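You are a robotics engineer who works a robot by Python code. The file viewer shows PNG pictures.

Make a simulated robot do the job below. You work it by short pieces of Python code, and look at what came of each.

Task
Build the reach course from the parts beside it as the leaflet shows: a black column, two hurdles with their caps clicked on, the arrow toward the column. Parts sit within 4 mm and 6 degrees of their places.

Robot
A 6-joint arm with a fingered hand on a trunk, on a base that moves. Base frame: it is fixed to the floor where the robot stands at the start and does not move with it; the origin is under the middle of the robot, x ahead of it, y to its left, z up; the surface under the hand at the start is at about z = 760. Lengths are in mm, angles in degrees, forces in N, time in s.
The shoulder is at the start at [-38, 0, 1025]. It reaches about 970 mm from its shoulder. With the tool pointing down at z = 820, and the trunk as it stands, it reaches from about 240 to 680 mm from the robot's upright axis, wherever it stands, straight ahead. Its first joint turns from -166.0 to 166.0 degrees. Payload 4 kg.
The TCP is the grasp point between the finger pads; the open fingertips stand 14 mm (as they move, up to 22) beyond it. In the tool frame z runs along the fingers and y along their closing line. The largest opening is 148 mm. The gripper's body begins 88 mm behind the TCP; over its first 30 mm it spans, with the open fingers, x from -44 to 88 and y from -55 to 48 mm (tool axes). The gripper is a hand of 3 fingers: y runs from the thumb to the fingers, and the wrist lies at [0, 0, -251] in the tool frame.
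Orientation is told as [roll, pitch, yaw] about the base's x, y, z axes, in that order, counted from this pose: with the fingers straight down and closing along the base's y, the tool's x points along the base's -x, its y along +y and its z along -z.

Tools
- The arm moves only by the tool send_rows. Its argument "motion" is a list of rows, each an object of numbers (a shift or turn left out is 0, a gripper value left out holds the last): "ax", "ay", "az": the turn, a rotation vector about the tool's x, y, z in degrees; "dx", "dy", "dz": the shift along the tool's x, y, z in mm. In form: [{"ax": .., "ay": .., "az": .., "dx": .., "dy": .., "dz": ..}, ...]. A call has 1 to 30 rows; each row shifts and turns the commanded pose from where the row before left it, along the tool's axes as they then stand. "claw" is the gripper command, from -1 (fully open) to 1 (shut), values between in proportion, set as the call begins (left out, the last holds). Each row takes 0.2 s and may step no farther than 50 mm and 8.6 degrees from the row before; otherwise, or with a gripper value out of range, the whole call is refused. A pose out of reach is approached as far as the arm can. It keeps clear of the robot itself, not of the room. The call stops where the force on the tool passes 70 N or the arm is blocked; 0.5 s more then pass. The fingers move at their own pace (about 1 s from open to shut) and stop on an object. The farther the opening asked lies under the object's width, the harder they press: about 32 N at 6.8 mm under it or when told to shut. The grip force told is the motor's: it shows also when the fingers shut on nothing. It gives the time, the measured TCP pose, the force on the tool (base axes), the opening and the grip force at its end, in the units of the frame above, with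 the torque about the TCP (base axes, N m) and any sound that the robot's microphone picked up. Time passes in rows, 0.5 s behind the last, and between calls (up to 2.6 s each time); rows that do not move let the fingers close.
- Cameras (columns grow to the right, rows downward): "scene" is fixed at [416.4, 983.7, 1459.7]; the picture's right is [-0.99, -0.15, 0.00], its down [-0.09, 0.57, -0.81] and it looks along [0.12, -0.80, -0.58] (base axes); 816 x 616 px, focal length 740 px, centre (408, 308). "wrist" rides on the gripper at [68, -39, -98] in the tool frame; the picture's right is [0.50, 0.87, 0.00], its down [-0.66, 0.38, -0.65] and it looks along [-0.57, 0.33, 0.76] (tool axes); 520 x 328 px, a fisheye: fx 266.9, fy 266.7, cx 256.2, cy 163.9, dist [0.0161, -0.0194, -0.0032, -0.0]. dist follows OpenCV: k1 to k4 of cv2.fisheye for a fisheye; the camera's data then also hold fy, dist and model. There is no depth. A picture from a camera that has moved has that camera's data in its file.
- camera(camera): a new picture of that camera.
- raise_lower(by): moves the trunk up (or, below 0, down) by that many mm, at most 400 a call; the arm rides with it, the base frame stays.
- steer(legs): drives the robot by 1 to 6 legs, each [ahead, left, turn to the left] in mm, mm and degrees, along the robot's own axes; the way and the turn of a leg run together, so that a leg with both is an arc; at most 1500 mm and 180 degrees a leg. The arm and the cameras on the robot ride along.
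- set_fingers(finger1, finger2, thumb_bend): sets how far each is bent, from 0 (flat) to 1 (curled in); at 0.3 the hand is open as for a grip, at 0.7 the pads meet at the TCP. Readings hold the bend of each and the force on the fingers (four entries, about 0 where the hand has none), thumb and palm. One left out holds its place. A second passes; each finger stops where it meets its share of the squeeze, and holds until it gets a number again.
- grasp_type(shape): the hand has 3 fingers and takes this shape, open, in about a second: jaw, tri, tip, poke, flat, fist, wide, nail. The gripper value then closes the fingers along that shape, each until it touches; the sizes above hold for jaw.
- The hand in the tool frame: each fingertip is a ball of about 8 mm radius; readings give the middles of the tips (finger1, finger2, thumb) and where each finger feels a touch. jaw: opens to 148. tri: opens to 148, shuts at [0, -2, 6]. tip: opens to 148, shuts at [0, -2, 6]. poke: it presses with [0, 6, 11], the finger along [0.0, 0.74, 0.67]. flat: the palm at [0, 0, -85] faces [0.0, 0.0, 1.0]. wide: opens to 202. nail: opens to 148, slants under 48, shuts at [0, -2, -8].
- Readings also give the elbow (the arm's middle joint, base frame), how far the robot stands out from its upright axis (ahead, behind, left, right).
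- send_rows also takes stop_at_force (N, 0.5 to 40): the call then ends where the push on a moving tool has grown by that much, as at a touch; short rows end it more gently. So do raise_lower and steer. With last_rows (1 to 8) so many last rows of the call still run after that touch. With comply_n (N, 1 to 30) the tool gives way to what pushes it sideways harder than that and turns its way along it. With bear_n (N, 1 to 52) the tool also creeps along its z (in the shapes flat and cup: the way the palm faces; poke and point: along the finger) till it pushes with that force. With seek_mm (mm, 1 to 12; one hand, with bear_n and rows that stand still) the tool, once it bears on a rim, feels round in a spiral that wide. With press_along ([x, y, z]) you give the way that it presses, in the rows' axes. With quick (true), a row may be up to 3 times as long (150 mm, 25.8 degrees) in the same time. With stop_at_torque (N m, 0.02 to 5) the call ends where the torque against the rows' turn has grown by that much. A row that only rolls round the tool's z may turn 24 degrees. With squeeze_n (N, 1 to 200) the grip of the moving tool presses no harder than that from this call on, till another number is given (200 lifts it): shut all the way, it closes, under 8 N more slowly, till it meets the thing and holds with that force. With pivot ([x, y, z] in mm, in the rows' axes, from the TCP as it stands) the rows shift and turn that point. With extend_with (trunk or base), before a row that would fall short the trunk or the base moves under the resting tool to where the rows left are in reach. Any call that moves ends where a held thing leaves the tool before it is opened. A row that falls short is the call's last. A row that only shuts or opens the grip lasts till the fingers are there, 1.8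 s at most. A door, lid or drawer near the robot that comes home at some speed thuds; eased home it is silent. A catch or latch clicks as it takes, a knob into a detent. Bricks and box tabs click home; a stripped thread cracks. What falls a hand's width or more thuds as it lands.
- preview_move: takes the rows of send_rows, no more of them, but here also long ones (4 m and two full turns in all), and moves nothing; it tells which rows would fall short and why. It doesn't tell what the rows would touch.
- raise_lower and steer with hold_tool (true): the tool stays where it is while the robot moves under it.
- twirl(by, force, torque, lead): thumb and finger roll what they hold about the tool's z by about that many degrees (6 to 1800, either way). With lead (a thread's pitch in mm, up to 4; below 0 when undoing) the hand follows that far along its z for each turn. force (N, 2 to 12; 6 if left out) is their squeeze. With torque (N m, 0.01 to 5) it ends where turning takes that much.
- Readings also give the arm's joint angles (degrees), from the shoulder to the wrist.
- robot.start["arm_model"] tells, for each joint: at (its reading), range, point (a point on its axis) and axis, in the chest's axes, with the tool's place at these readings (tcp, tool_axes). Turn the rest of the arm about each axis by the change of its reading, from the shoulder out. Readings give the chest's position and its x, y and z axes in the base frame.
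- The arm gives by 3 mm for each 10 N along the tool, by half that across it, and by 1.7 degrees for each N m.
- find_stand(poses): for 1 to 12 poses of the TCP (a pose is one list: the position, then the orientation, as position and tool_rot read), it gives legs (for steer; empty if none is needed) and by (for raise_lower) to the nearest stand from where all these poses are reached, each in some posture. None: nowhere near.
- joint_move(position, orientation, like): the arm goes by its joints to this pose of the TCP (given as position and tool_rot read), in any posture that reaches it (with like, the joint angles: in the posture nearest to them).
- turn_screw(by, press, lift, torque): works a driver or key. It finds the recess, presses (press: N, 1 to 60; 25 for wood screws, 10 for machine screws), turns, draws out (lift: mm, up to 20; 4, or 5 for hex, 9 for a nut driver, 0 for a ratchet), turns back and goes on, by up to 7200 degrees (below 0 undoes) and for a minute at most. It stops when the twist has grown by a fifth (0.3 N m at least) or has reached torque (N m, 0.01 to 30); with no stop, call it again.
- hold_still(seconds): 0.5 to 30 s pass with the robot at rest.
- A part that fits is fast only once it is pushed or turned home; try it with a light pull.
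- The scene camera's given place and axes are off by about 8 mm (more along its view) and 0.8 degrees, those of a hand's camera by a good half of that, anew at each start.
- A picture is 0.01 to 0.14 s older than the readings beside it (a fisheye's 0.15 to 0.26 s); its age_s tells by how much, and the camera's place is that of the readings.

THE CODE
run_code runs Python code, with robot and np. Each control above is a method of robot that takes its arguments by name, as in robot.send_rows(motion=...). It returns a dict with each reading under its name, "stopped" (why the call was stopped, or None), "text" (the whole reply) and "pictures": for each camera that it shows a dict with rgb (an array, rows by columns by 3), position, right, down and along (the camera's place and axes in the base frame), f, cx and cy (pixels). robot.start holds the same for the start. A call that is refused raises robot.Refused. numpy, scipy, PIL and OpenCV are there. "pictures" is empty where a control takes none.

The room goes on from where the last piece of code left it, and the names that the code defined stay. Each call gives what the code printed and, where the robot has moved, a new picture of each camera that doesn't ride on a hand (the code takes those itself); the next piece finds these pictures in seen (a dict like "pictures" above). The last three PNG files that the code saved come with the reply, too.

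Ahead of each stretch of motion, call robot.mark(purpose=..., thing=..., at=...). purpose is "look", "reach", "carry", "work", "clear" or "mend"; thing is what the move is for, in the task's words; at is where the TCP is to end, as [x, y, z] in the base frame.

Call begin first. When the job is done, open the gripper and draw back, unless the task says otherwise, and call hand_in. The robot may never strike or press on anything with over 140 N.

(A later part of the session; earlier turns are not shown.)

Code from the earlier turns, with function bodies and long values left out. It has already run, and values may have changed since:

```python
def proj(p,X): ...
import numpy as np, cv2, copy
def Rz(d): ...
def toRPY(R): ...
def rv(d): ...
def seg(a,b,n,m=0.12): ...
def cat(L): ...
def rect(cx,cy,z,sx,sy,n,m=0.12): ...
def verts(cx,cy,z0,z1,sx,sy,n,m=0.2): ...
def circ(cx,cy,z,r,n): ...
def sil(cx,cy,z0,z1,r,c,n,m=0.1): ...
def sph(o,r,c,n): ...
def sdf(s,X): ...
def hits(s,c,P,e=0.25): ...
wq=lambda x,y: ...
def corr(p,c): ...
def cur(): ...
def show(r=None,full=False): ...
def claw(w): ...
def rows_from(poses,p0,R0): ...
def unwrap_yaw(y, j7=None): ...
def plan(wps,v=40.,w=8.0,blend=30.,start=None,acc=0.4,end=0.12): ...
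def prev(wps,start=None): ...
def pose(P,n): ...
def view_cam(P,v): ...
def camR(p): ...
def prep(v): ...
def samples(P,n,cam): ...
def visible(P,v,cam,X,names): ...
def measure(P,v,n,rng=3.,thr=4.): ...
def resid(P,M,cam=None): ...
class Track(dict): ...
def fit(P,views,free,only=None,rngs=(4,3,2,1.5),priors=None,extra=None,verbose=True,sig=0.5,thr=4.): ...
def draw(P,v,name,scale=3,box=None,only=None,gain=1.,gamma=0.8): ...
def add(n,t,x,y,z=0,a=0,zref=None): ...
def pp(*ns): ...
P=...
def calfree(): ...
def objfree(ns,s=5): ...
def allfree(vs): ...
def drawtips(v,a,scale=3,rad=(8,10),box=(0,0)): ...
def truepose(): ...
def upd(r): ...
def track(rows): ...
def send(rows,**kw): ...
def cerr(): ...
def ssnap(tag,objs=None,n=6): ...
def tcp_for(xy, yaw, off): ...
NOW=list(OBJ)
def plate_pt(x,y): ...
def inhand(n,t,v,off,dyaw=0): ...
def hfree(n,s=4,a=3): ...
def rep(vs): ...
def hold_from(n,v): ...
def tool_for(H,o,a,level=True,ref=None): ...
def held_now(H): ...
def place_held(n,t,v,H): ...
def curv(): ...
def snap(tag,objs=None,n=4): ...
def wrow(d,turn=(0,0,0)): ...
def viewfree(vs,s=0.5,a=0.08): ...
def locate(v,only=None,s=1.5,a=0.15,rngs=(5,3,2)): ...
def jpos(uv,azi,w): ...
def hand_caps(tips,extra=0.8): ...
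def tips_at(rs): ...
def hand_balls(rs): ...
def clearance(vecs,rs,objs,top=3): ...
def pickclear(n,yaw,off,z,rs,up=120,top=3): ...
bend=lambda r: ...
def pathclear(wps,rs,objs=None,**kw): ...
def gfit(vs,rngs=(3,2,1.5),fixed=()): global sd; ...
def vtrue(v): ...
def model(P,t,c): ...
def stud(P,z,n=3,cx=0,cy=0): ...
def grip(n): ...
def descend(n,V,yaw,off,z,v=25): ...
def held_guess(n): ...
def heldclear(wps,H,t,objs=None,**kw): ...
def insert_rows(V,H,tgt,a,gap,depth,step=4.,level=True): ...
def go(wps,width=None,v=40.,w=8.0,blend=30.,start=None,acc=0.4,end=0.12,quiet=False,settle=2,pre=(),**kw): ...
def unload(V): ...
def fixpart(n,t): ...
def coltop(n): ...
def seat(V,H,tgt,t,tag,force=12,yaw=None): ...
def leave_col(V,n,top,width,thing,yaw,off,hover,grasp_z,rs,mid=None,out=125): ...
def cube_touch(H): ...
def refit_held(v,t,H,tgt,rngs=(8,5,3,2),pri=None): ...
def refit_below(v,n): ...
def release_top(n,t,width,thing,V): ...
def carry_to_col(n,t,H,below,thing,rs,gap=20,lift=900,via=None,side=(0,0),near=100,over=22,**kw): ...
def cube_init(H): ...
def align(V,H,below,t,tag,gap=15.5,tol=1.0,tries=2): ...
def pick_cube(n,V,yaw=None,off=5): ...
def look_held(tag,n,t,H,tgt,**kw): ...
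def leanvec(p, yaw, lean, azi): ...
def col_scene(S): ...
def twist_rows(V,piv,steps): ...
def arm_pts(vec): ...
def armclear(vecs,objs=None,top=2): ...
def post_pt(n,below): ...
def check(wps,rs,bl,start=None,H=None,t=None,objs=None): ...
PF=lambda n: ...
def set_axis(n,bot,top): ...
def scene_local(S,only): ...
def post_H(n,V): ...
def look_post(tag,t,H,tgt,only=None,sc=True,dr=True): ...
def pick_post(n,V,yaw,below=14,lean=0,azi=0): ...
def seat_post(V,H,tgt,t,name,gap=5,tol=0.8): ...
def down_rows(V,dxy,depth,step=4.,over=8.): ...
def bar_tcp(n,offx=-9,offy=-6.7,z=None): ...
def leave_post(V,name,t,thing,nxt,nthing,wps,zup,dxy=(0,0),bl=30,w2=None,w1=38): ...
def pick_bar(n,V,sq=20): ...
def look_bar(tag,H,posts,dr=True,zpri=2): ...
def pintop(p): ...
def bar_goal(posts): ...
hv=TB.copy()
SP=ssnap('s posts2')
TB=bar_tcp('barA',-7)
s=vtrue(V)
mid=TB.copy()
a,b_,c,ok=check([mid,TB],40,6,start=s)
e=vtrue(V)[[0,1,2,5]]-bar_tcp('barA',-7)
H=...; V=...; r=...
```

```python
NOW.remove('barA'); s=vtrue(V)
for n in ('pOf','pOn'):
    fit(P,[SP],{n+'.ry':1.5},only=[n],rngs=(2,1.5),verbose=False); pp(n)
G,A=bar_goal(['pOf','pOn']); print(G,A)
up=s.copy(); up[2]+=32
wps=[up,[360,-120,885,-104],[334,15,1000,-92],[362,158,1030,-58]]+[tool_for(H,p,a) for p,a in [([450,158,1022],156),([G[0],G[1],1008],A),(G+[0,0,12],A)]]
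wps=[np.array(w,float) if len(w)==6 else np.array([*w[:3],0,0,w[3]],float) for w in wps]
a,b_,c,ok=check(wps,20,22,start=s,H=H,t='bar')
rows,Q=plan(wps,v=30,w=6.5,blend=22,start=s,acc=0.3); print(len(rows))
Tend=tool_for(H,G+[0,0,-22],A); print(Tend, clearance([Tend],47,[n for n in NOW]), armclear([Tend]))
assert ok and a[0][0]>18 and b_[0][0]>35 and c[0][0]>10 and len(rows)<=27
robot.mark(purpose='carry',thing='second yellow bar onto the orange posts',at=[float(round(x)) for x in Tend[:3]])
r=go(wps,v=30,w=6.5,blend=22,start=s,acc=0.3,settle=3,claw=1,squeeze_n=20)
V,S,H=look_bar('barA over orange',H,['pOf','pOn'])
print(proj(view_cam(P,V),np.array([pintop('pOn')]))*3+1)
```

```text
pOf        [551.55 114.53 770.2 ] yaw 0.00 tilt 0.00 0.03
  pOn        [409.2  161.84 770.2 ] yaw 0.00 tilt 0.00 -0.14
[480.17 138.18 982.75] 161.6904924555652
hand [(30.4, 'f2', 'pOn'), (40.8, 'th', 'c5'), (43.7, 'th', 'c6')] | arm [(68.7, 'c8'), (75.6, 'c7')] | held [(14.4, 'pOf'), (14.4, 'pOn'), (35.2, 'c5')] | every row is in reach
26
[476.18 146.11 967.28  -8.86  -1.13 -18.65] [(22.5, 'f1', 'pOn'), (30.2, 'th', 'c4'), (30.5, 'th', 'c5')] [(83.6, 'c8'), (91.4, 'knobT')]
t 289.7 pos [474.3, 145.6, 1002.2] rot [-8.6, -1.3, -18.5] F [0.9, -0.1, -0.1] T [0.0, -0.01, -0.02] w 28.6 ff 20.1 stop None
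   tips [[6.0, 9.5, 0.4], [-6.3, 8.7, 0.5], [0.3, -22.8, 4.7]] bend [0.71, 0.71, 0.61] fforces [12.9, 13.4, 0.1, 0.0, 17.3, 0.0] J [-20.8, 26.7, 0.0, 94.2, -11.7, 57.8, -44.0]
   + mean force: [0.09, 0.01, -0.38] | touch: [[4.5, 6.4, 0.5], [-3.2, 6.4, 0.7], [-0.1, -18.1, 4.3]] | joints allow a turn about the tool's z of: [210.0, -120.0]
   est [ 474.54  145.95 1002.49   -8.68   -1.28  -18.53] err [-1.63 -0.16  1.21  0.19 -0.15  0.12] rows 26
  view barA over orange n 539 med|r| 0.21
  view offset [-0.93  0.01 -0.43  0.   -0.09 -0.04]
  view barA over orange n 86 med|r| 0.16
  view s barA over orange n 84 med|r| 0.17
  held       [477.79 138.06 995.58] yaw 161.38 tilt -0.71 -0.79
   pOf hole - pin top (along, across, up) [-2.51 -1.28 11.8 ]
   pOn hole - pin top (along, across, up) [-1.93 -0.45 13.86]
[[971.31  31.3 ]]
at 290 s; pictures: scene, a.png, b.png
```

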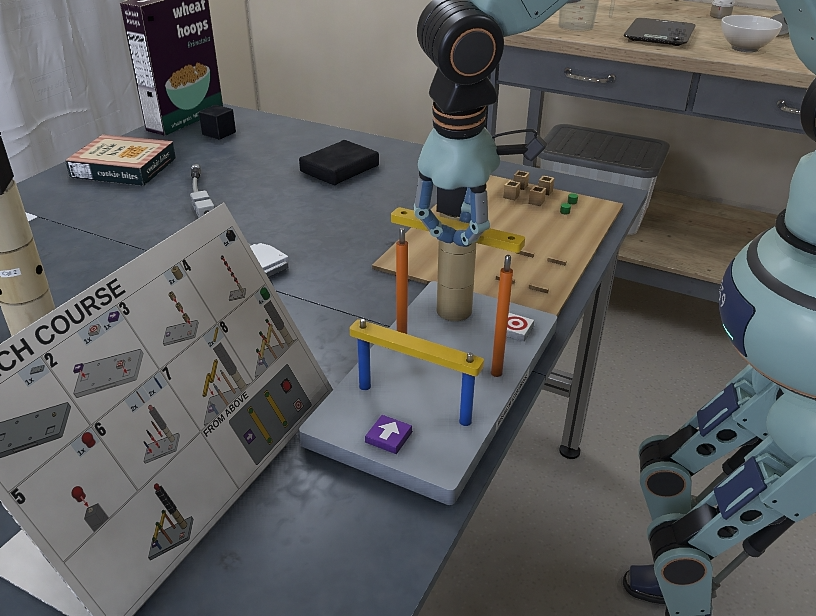

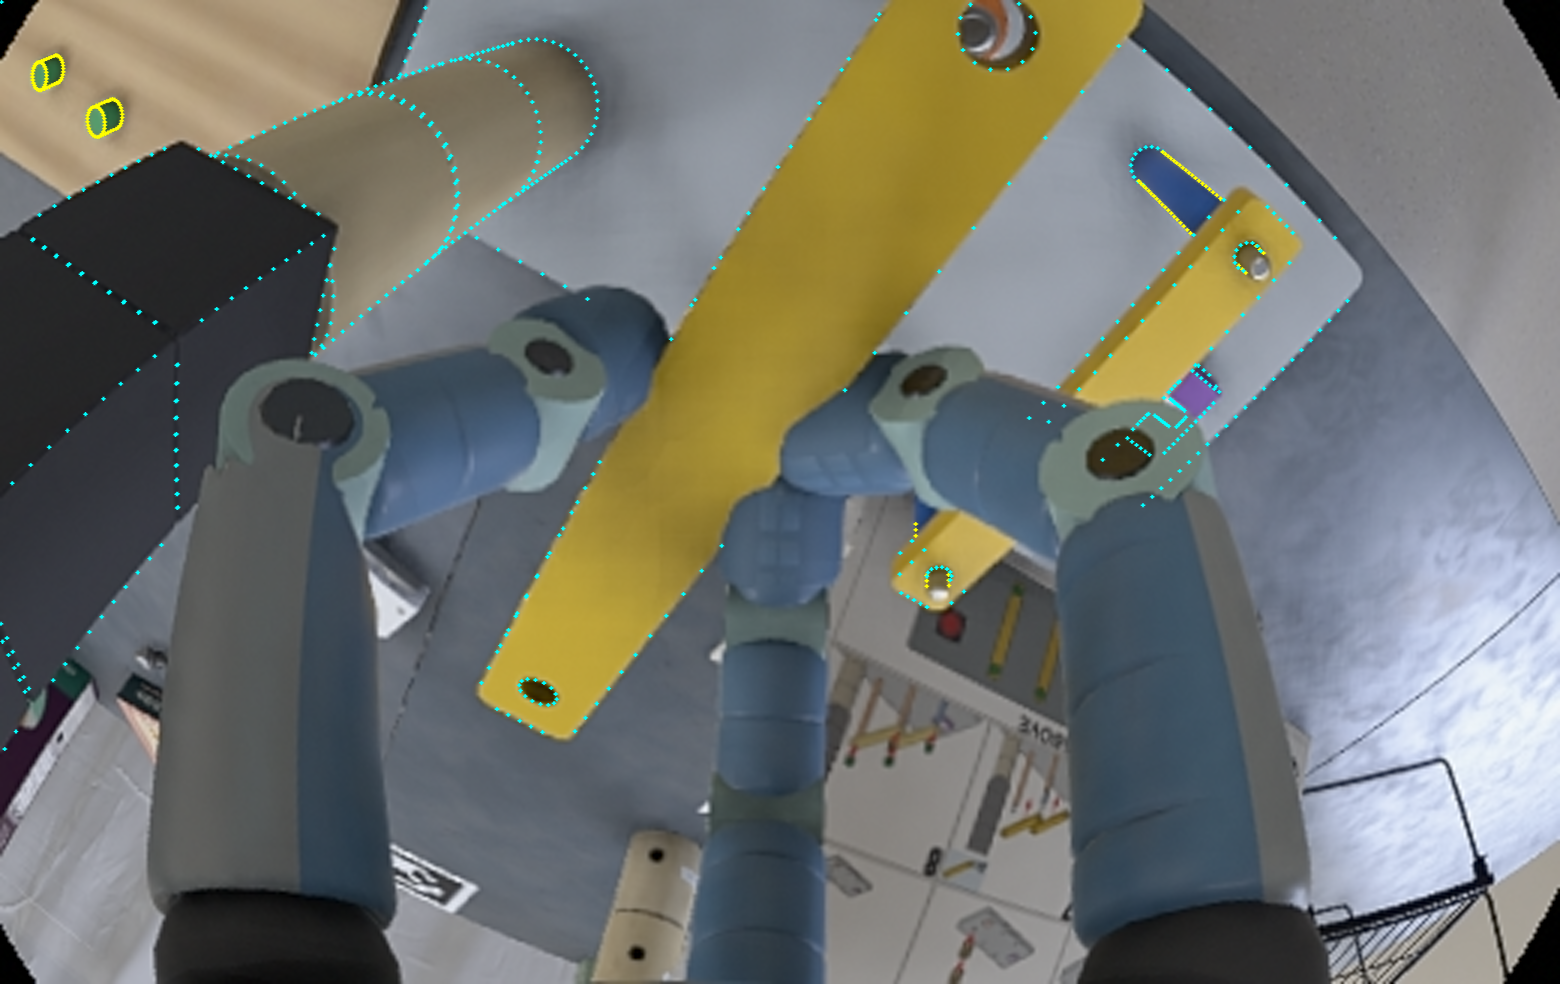

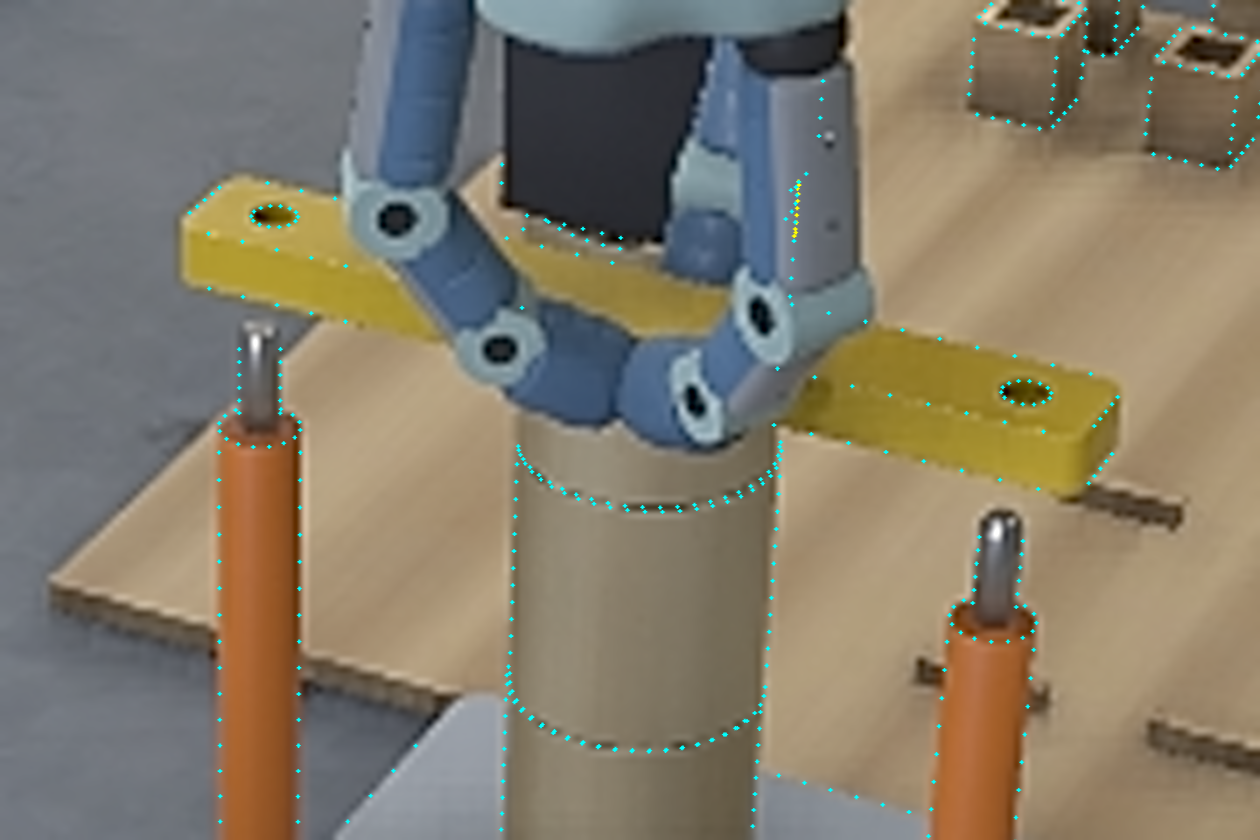

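```python
G2=G+Rz(-18.38)@np.array([-0.3,0,0])
r=go([tool_for(H,G2+[0,0,4],A)],v=6,w=1.5,acc=0.6,end=0.3,start=vtrue(V),settle=3); 
V,S,H=look_bar('barA near orange',H,['pOf','pOn'])
print(proj(view_cam(P,V),np.array([pintop('pOn')]))*3+1)
```

```text
t 291.0 pos [477.1, 145.9, 992.2] rot [-9.4, -1.6, -18.1] F [1.0, -1.1, 0.6] T [-0.05, -0.03, -0.03] w 28.6 ff 20.2 stop None
   tips [[6.0, 9.5, 0.4], [-6.3, 8.7, 0.5], [0.3, -22.8, 4.7]] bend [0.71, 0.71, 0.61] fforces [13.1, 13.4, 0.0, 0.1, 17.3, 0.0] J [-21.0, 27.9, 0.0, 94.0, -12.9, 57.0, -43.3]
   + mean force: [-0.16, 0.3, -0.58] | touch: [[4.0, 6.9, -0.1], [-4.3, 7.2, 1.2], [0.0, -17.6, 4.9]] | joints allow a turn about the tool's z of: [210.0, -130.0]
   est [476.44 145.9  992.21  -9.35  -1.57 -18.02] err [ 0.83 -0.35 -0.85  0.01  0.57  0.2 ] rows 3
  view barA near orange n 524 med|r| 0.21
  view offset [-0.58  0.19  0.11 -0.08 -0.15 -0.03]
  view barA near orange n 86 med|r| 0.19
  view s barA near orange n 85 med|r| 0.14
  held       [480.13 138.16 985.83] yaw 161.86 tilt 0.08 -0.36
   pOf hole - pin top (along, across, up) [-0.31  0.18  2.61]
   pOn hole - pin top (along, across, up) [ 0.25 -0.26  3.54]
[[987.06  23.5 ]]
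at 291 s; pictures: scene, a.png, b.png
```

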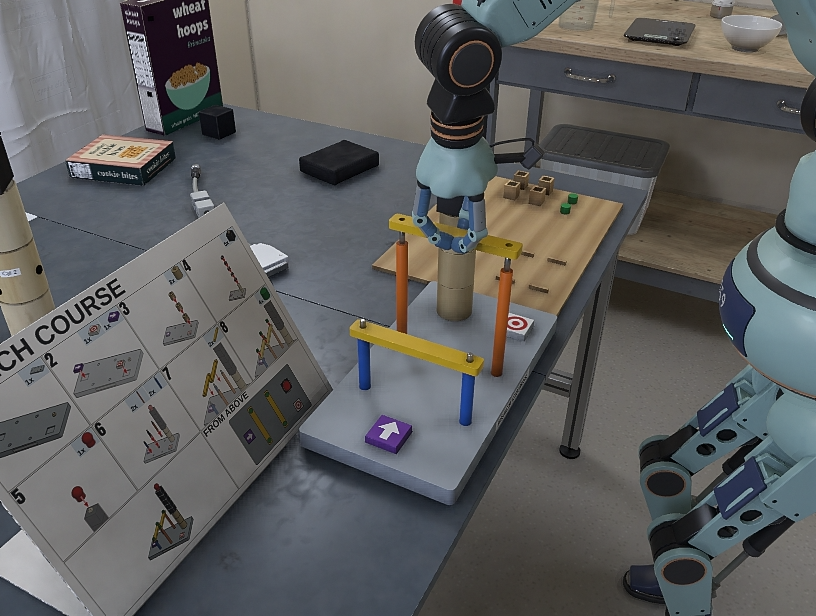

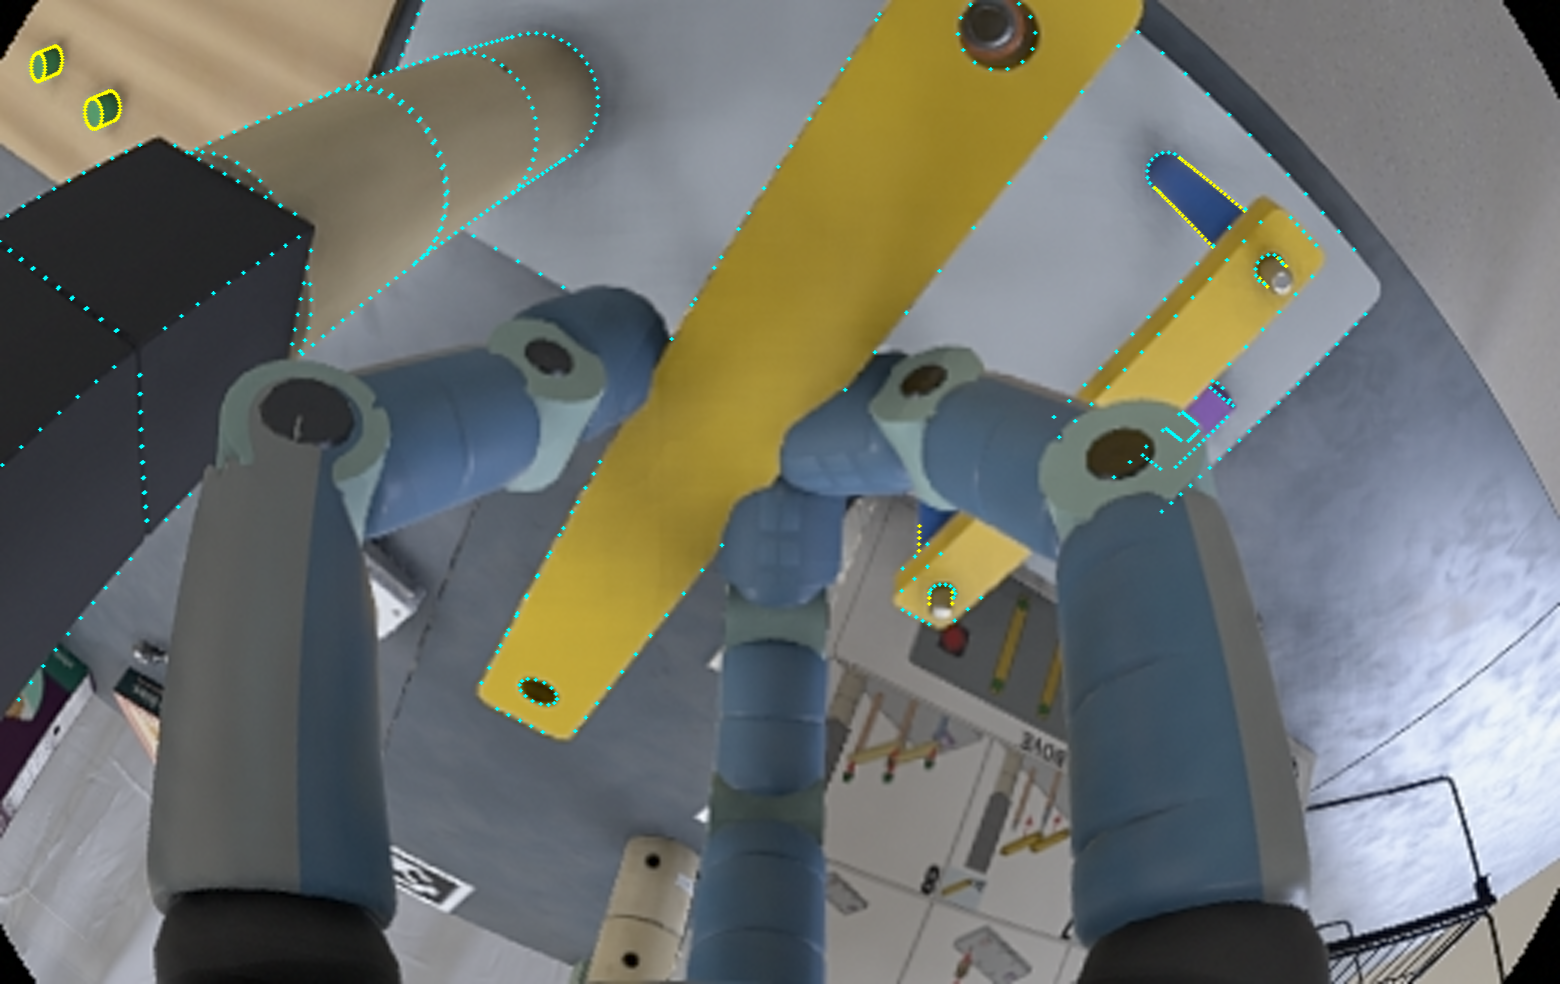

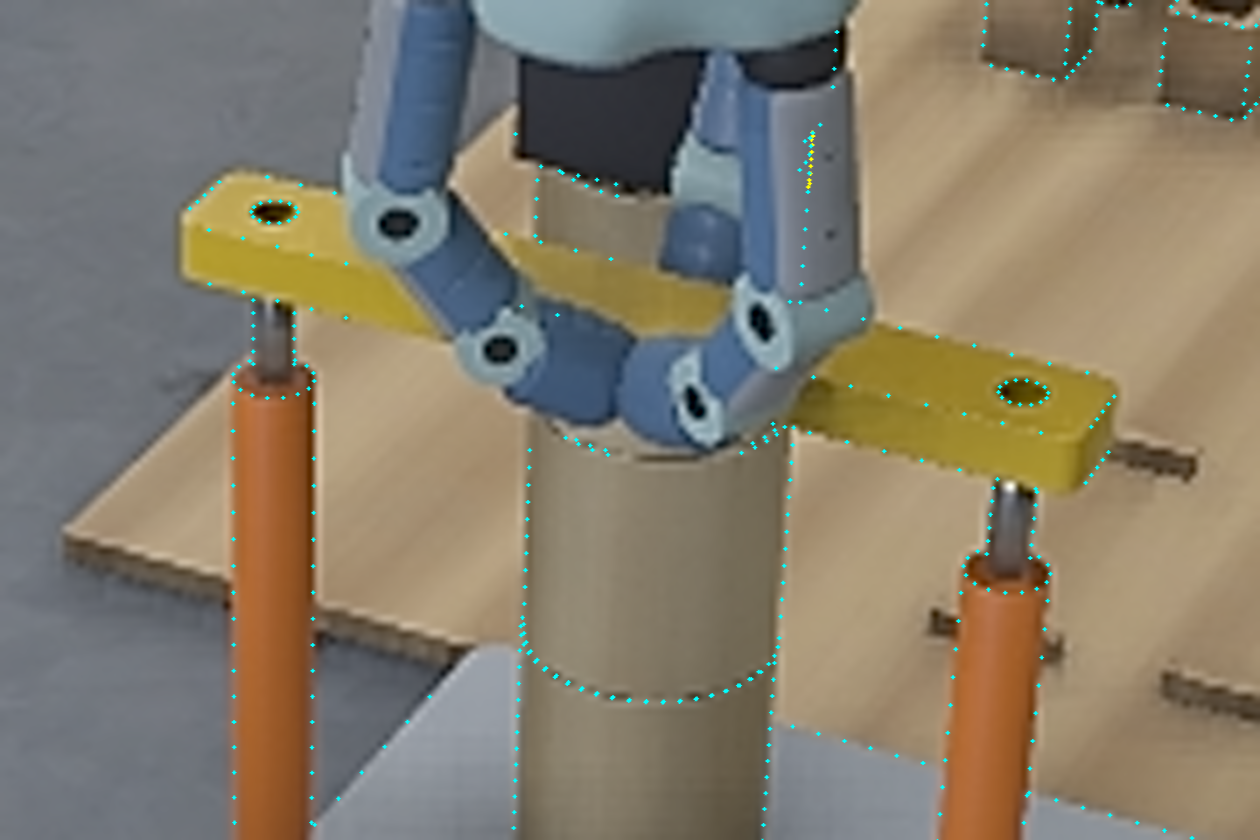

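```python
dxy=(Rz(-18.38)@np.array([-0.2,0.05,0]))[:2]
r=send(down_rows(V,dxy,31,step=3.,over=3.),stop_at_force=6); show(r)
V,S,H=look_bar('barA on orange',H,['pOf','pOn'])
```

```text
t 293.8 pos [476.0, 146.5, 967.5] rot [-9.4, -1.6, -18.1] F [0.6, -0.6, 1.6] T [-0.01, 0.03, 0.0] w 28.7 ff 20.1 stop stopped in row 11: the force on the tool changed by as much as was asked; the commanded pose now lies on the row's line, as far along as the tool got
   tips [[5.6, 7.6, -1.7], [-6.3, 8.7, 0.5], [0.3, -22.8, 4.7]] bend [0.72, 0.71, 0.61] fforces [14.4, 14.8, 0.0, 0.0, 18.1, 0.0] J [-21.0, 30.1, 0.0, 95.0, -13.4, 53.9, -42.5]
   + touch: [[4.4, 6.7, 0.4], [-3.7, 6.6, 0.6], [0.6, -17.5, 5.0]] | joints allow a turn about the tool's z of: [210.0, -130.0] | stopped in row 11: the force on the tool changed by as much as was asked; the commanded pose now lies on the row's line, as far along as the tool got
  view barA on orange n 506 med|r| 0.21
  view offset [ 0.15 -0.18 -0.23  0.01 -0.12 -0.04]
  view barA on orange n 73 med|r| 0.16
  view s barA on orange n 76 med|r| 0.12
  held       [480.07 138.55 961.04] yaw 161.86 tilt 0.20 -0.03
   pOf hole - pin top (along, across, up) [ -0.49   0.54 -21.75]
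   pOn hole - pin top (along, across, up) [  0.07   0.09 -21.67]
at 294 s; pictures: scene, a.png, b.png
```

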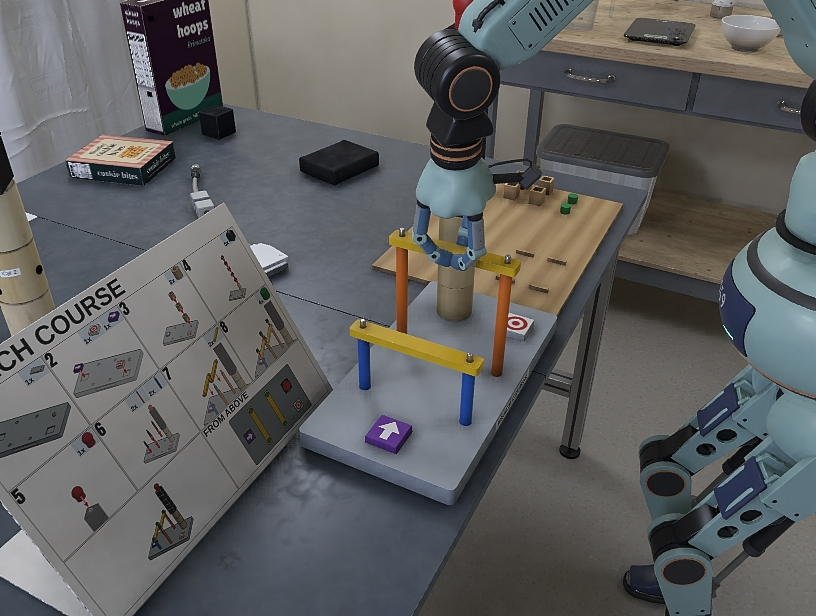

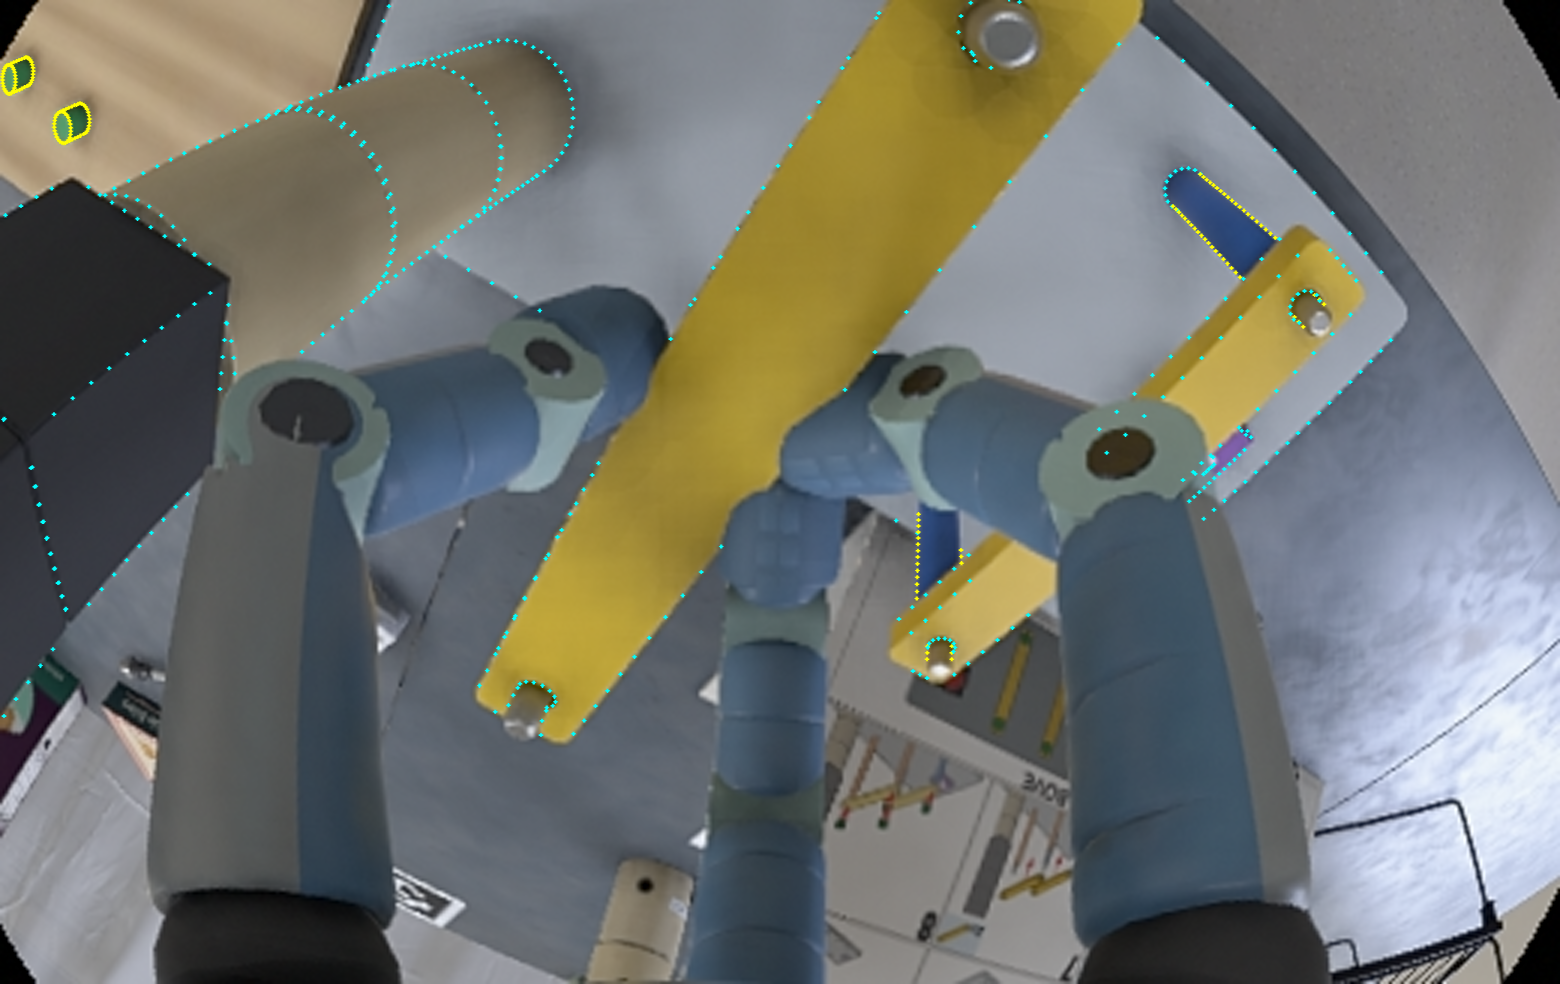

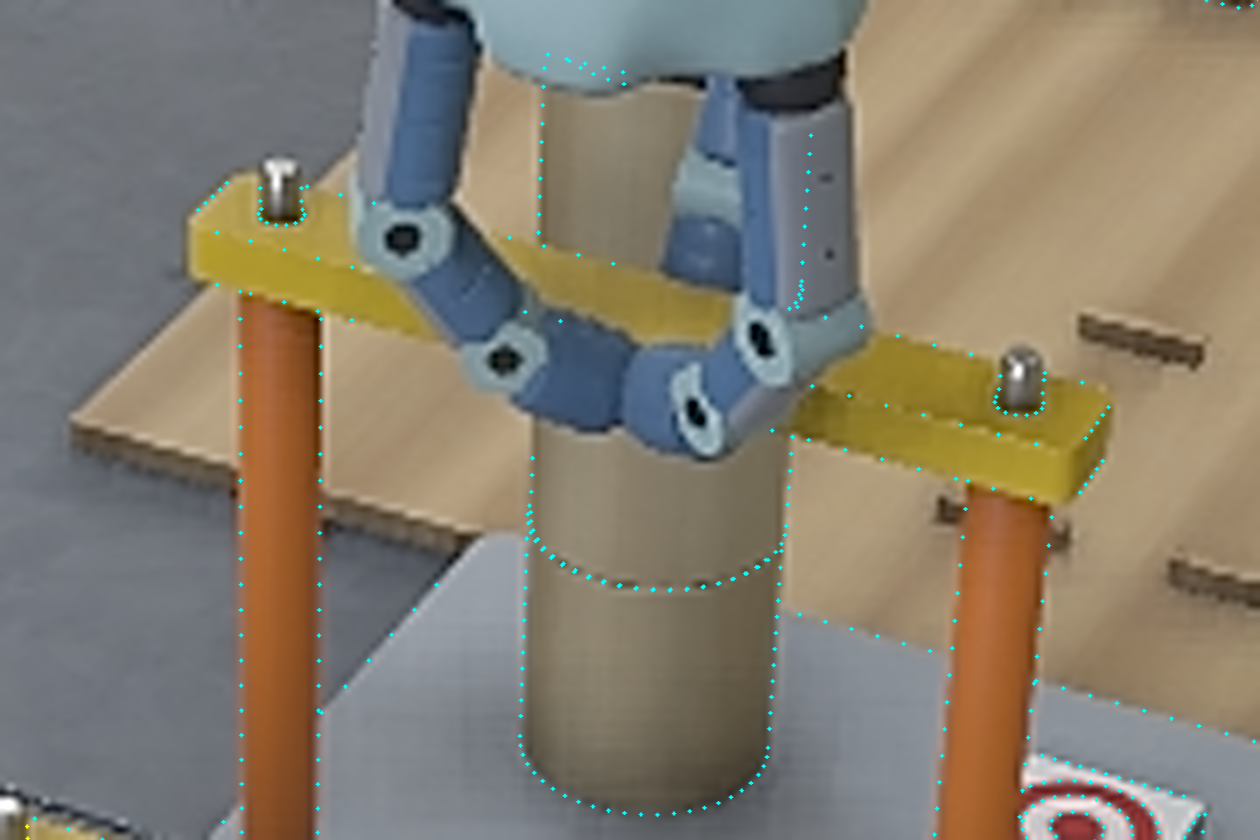

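```python
def cap_tcp(n,yaw,h=10.6):
    o=pose(P,n)[0]; return np.r_[o[:2],o[2]+h+5.3,yaw]
pp('cap1','cap2','cap3','cap4')
TC=cap_tcp('cap2',-62); hv=TC.copy(); hv[2]=818
for yaw in(-50,-62,-75,-90):
    print(yaw,clearance([np.r_[TC[:2],z,0,0,yaw] for z in np.linspace(TC[2],820,8)],28,NOW,top=4))
r=leave_post(V,'barOr','bar','second yellow bar',TC[:3],'first green cap',[[372,135,1030,-26],[333,15,1000,-38],[315,-250,880,-56],[TC[0],TC[1]+6,838,-62],hv],1022,bl=30,w1=76,w2=44,dxy=(Rz(-18.38)@np.array([0,5.,0]))[:2])
V=snap('above cap2'); locate(V,s=2.5); print(vtrue(V))
fit(P,[V],{'cap2.x':1,'cap2.y':1},only=['cap2']); pp('cap2'); draw(P,V,'a.png',3)
SP=ssnap('s hurdles'); draw(P,SP,'b.png',5,box=(330,215,540,440))
```

```text
cap1       [ 285.11 -434.21  769.63] yaw 0.00 tilt 0.00 0.00
  cap2       [ 300.85 -387.    769.63] yaw 0.00 tilt 0.00 0.00
  cap3       [ 480.48 -346.4   769.63] yaw 0.00 tilt 0.00 0.00
  cap4       [ 512.45 -279.37  769.63] yaw 0.00 tilt 0.00 0.00
-50 [(-5.7, 'f2', 'hor1'), (8.3, 'f1', 'cap2'), (8.7, 'th', 'cap1'), (45.0, 'f2', 'hor2')]
-62 [(-4.4, 'f2', 'hor1'), (8.3, 'f2', 'cap2'), (15.0, 'th', 'cap1'), (35.2, 'f2', 'hor2')]
-75 [(-0.8, 'f2', 'hor1'), (8.3, 'f1', 'cap2'), (21.8, 'th', 'cap1'), (25.5, 'f2', 'hor2')]
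-90 [(6.5, 'f2', 'hor1'), (8.3, 'f1', 'cap2'), (17.5, 'f2', 'cap1'), (18.5, 'f2', 'hor2')]
hand [(6.9, 'f1', 'barOr'), (23.3, 'f1', 'pOn'), (32.3, 'th', 'c5')] | arm [(89.4, 'c8'), (96.1, 'knobT')] | held None | every row is in reach
hand [(14.8, 'f2', 'hor1'), (24.0, 'f1', 'cap2'), (25.2, 'f1', 'pOn')] | arm [(75.1, 'knobT'), (76.1, 'c8')] | held None | every row is in reach
t 300.4 pos [299.9, -385.5, 819.0] rot [0.3, -0.3, -62.2] F [-0.1, -0.4, 0.5] T [0.03, 0.01, -0.02] w 42.8 ff 0.2 stop None
   tips [[26.6, 14.8, 6.1], [-26.4, 15.6, 6.0], [-0.9, -29.8, 6.3]] bend [0.58, 0.58, 0.58] fforces [0.1, 0.0, 0.0, 0.1, 0.0, 0.0] J [49.8, 43.9, 0.0, 103.7, 11.7, 28.0, -87.8]
   + mean force: [-0.55, 0.28, -0.27] | joints allow a turn about the tool's z of: [260.0, -80.0]
   est [ 299.73 -385.48  818.62    0.28   -0.31  -62.14] err [-1.12  1.51  0.62  0.28 -0.31 -0.14] rows 19
  view above cap2 n 181 med|r| 0.14
  view offset [ 0.32 -0.69 -0.05  0.03 -0.03  0.05]
[ 300.06 -386.18  818.58    0.32   -0.29  -62.09]
  view above cap2 n 52 med|r| 0.13
  cap2       [ 300.84 -386.96  769.63] yaw 0.00 tilt 0.00 0.00
at 300 s; pictures: scene, a.png, b.png
```

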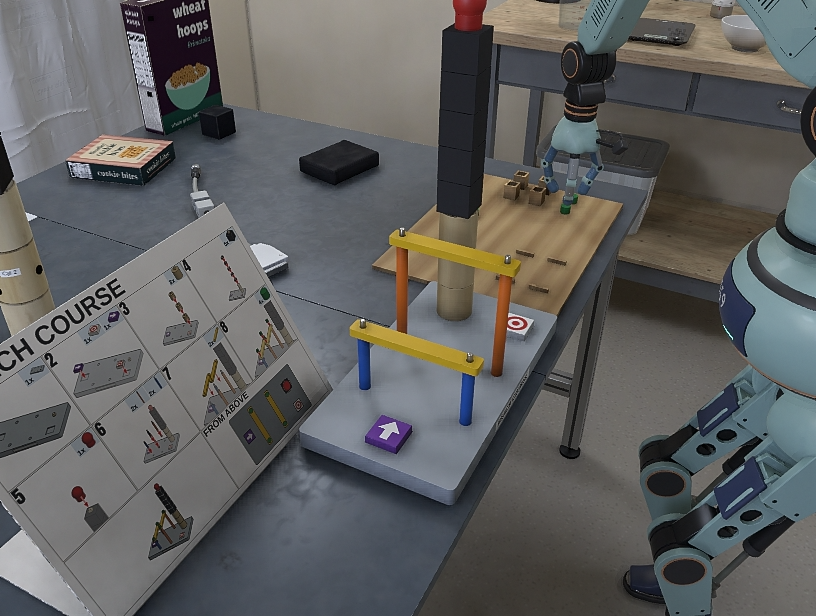

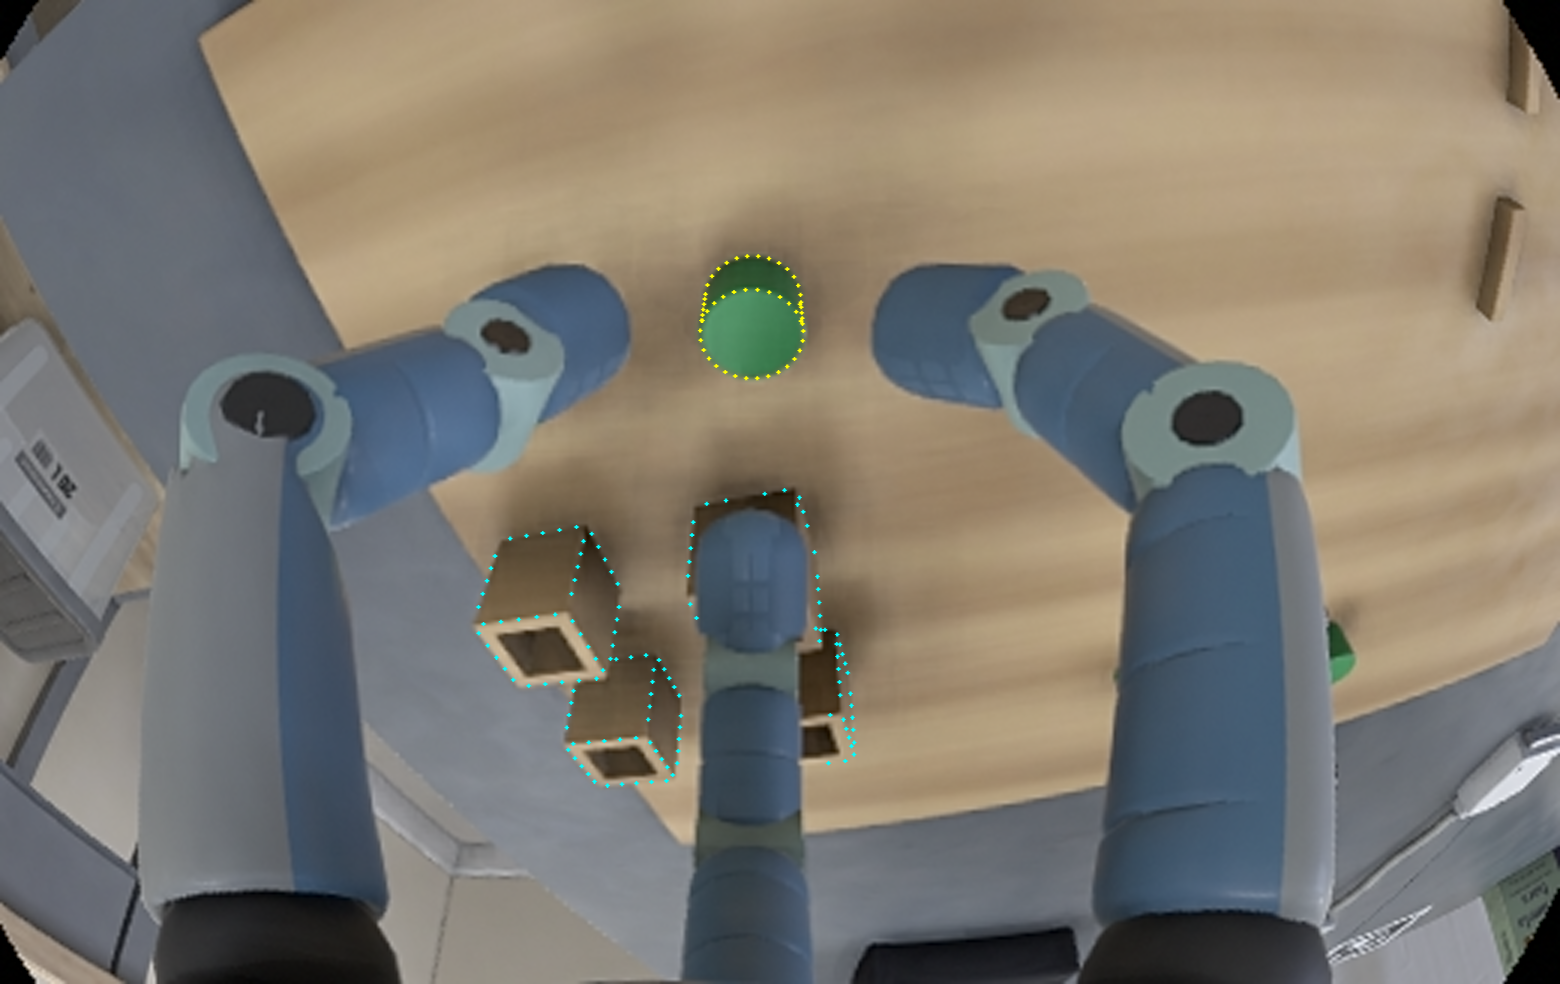

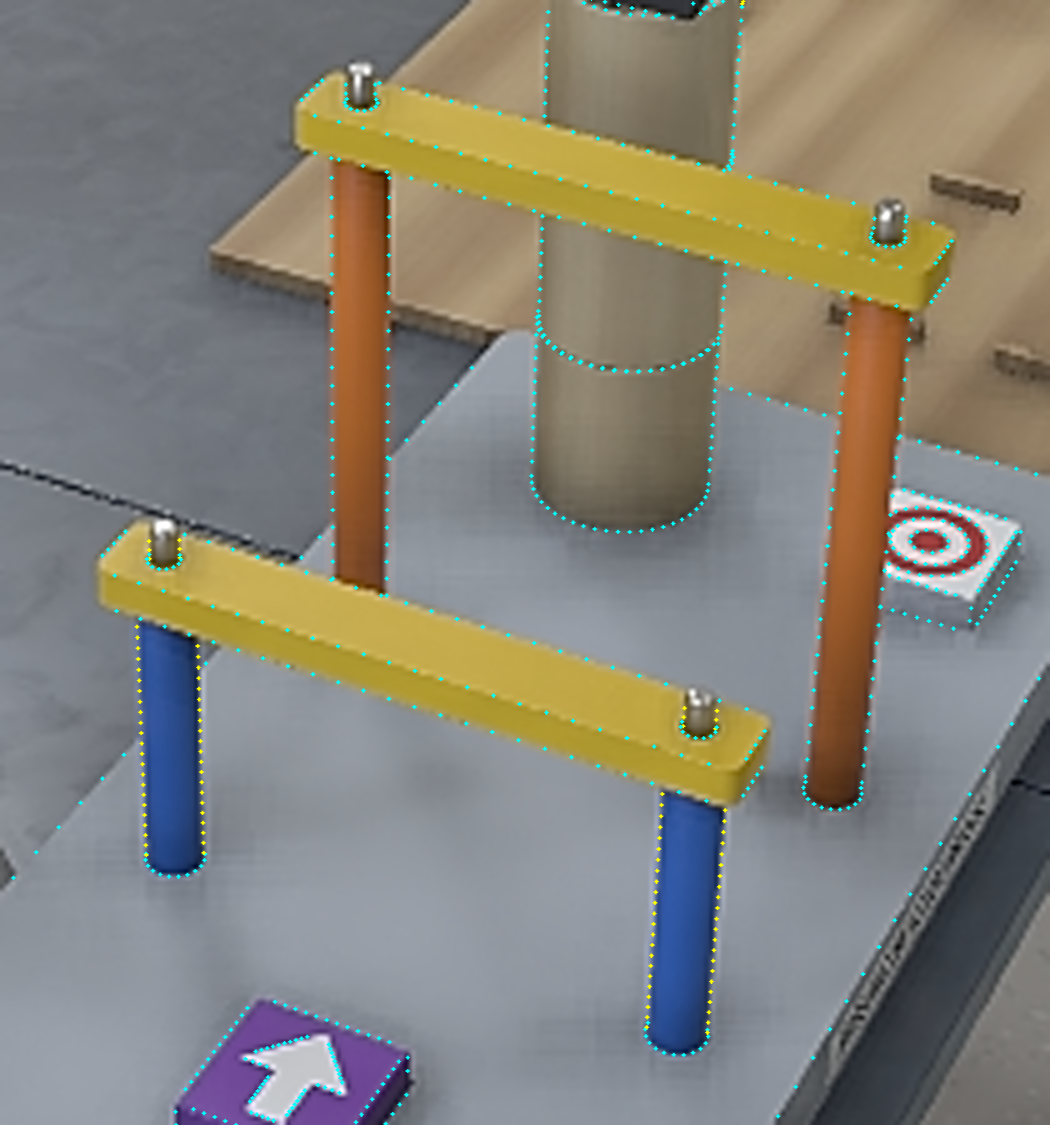

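```python
TC=cap_tcp('cap2',-62)
for yaw in(-20,-10,0,-92,-96,-100,-104):
    print(yaw,clearance([np.r_[TC[:2],z,0,0,yaw] for z in np.linspace(TC[2],820,8)],26,NOW,top=4))
s=vtrue(V)
for zz in (806,803,800):
    wps=[np.r_[TC[:2],zz,-94],np.r_[TC[:3],-97]]; check(wps,26,5,start=s)
```

```text
-20 [(0.8, 'th', 'cap1'), (6.3, 'f2', 'cap2'), (15.8, 'f2', 'hor1'), (45.4, 'th', 'hor2')]
-10 [(1.5, 'th', 'cap1'), (6.3, 'f2', 'cap2'), (23.4, 'f2', 'hor1'), (38.5, 'th', 'hor2')]
0 [(4.2, 'th', 'cap1'), (6.3, 'f1', 'cap2'), (30.1, 'f2', 'hor1'), (31.8, 'th', 'hor2')]
-92 [(6.3, 'f1', 'cap2'), (8.6, 'f2', 'hor1'), (16.4, 'f2', 'cap1'), (19.2, 'f2', 'hor2')]
-96 [(6.3, 'f1', 'cap2'), (11.4, 'f2', 'hor1'), (14.0, 'f2', 'cap1'), (18.9, 'f2', 'hor2')]
-100 [(6.3, 'f2', 'cap2'), (11.5, 'f2', 'cap1'), (14.4, 'f2', 'hor1'), (19.2, 'f2', 'hor2')]
-104 [(6.3, 'f1', 'cap2'), (9.0, 'f2', 'cap1'), (17.4, 'f2', 'hor1'), (20.2, 'f2', 'hor2')]
hand [(6.3, 'f2', 'cap2'), (12.2, 'f2', 'hor1'), (13.4, 'f2', 'cap1')] | arm [(197.0, 'hor1'), (203.5, 'hor2')] | held None | every row is in reach
hand [(6.3, 'f2', 'cap2'), (12.2, 'f2', 'hor1'), (13.4, 'f2', 'cap1')] | arm [(197.0, 'hor1'), (203.5, 'hor2')] | held None | every row is in reach
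hand [(6.3, 'f2', 'cap2'), (11.6, 'f2', 'hor1'), (13.4, 'f2', 'cap1')] | arm [(197.0, 'hor1'), (203.5, 'hor2')] | held None | every row is in reach
at 300 s; pictures: scene
```

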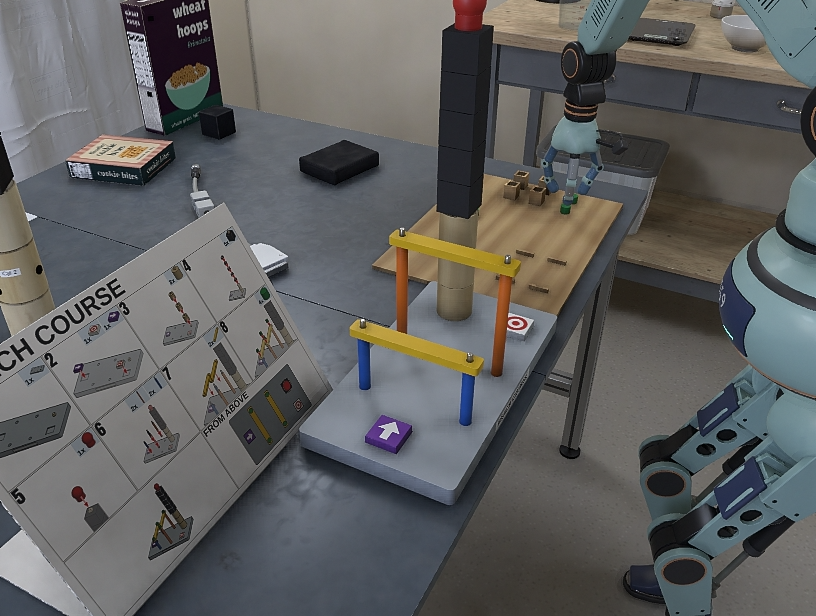

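```python
def cap_down(n,V,yaw,zm=None,h=10.6):
    TC=cap_tcp(n,yaw,h); s=vtrue(V); ym=yaw+0.1*(s[5]-yaw)
    wps=[np.r_[TC[:2],zm or s[2]-13,ym],TC]
    a,b_,c,ok=check(wps,26,5,start=s); assert ok and a[0][0]>5
    r=go(wps,width=36,v=14,blend=5,start=s,settle=2)
    assert not r['stopped'] and np.linalg.norm(r['contact_force'])<4
    V=snap('at '+n); locate(V); e=vtrue(V)[[0,1,2,5]]-TC; print('err',e); return V,e
def cap_grip(n,V,e,sq=25):
    if abs(e[2])>1.0 or np.hypot(*e[:2])>2.5:
        r=send([wrow(-e[:3])])
    r=grip(sq)
    V=snap(n+' gripped'); locate(V,only=[k for k in NOW if k!=n]); print(vtrue(V))
    fit(P,[V],{n+'.x':2,n+'.y':2,n+'.z':0.5,n+'.rx':2,n+'.ry':2},only=[n],rngs=(6,4,3,2)); pp(n); H=hold_from(n,V); print(H[0])
    u=proj(view_cam(P,V),np.array([pose(P,n)[0]]))[0]; draw(P,V,'a.png',8,box=(int(u[0]-70),int(u[1]-45),int(u[0]+70),int(u[1]+75))); return V,H
V,e=cap_down('cap2',V,-97,zm=805)
V,H=cap_grip('cap2',V,e)
```

```text
hand [(6.3, 'f2', 'cap2'), (12.2, 'f2', 'hor1'), (13.4, 'f2', 'cap1')] | arm [(197.0, 'hor1'), (203.5, 'hor2')] | held None | every row is in reach
t 302.5 pos [300.4, -386.8, 785.9] rot [-0.3, -0.1, -97.0] F [-0.2, 0.4, 0.2] T [-0.01, -0.02, -0.01] w 35.0 ff 0.1 stop None
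   tips [[21.7, 13.3, 6.3], [-21.6, 11.9, 5.9], [-0.3, -26.6, 5.7]] bend [0.61, 0.61, 0.61] fforces [0.0, 0.1, 0.1, 0.0, 0.1, 0.0] J [49.3, 48.3, 0.0, 101.9, 11.4, 25.9, -52.5]
   + mean force: [-0.15, -0.21, -0.38] | joints allow a turn about the tool's z of: [220.0, -120.0]
   est [ 299.97 -387.02  786.21   -0.31   -0.11  -96.95] err [-0.87 -0.06  0.68 -0.31 -0.11  0.05] rows 8
  view at cap2 n 265 med|r| 0.17
  view offset [ 0.05 -0.02 -1.15 -0.03 -0.06  0.  ]
err [-0.82 -0.09 -0.48  0.06]
t 303.8 pos [300.4, -386.9, 786.0] rot [-0.2, -0.1, -96.8] F [-0.8, 0.0, -0.3] T [0.0, 0.0, -0.02] w 14.7 ff 24.7 stop None
   tips [[15.2, 7.7, 4.8], [-11.5, 7.9, 4.7], [0.4, -12.9, 4.9]] bend [0.66, 0.67, 0.67] fforces [22.9, 22.3, 0.0, 0.0, 22.7, 0.1] J [49.3, 48.3, 0.0, 101.9, 11.4, 25.9, -52.6]
   + mean force: [-0.19, -0.14, 0.3] | touch: [[11.3, 5.2, 4.4], [-7.0, 5.4, 4.7], [0.7, -7.8, 5.1]] | joints allow a turn about the tool's z of: [220.0, -120.0]
  view cap2 gripped n 206 med|r| 0.14
  view offset [ 0.1   0.03 -0.81 -0.07 -0.01 -0.07]
[ 300.1  -387.04  785.51   -0.24   -0.17  -96.9 ]
  view cap2 gripped n 11 med|r| 0.09
  cap2       [ 302.14 -386.35  769.59] yaw 0.00 tilt -0.17 0.47
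[ 0.98  2.01 15.9 ]
at 304 s; pictures: scene, a.png
```

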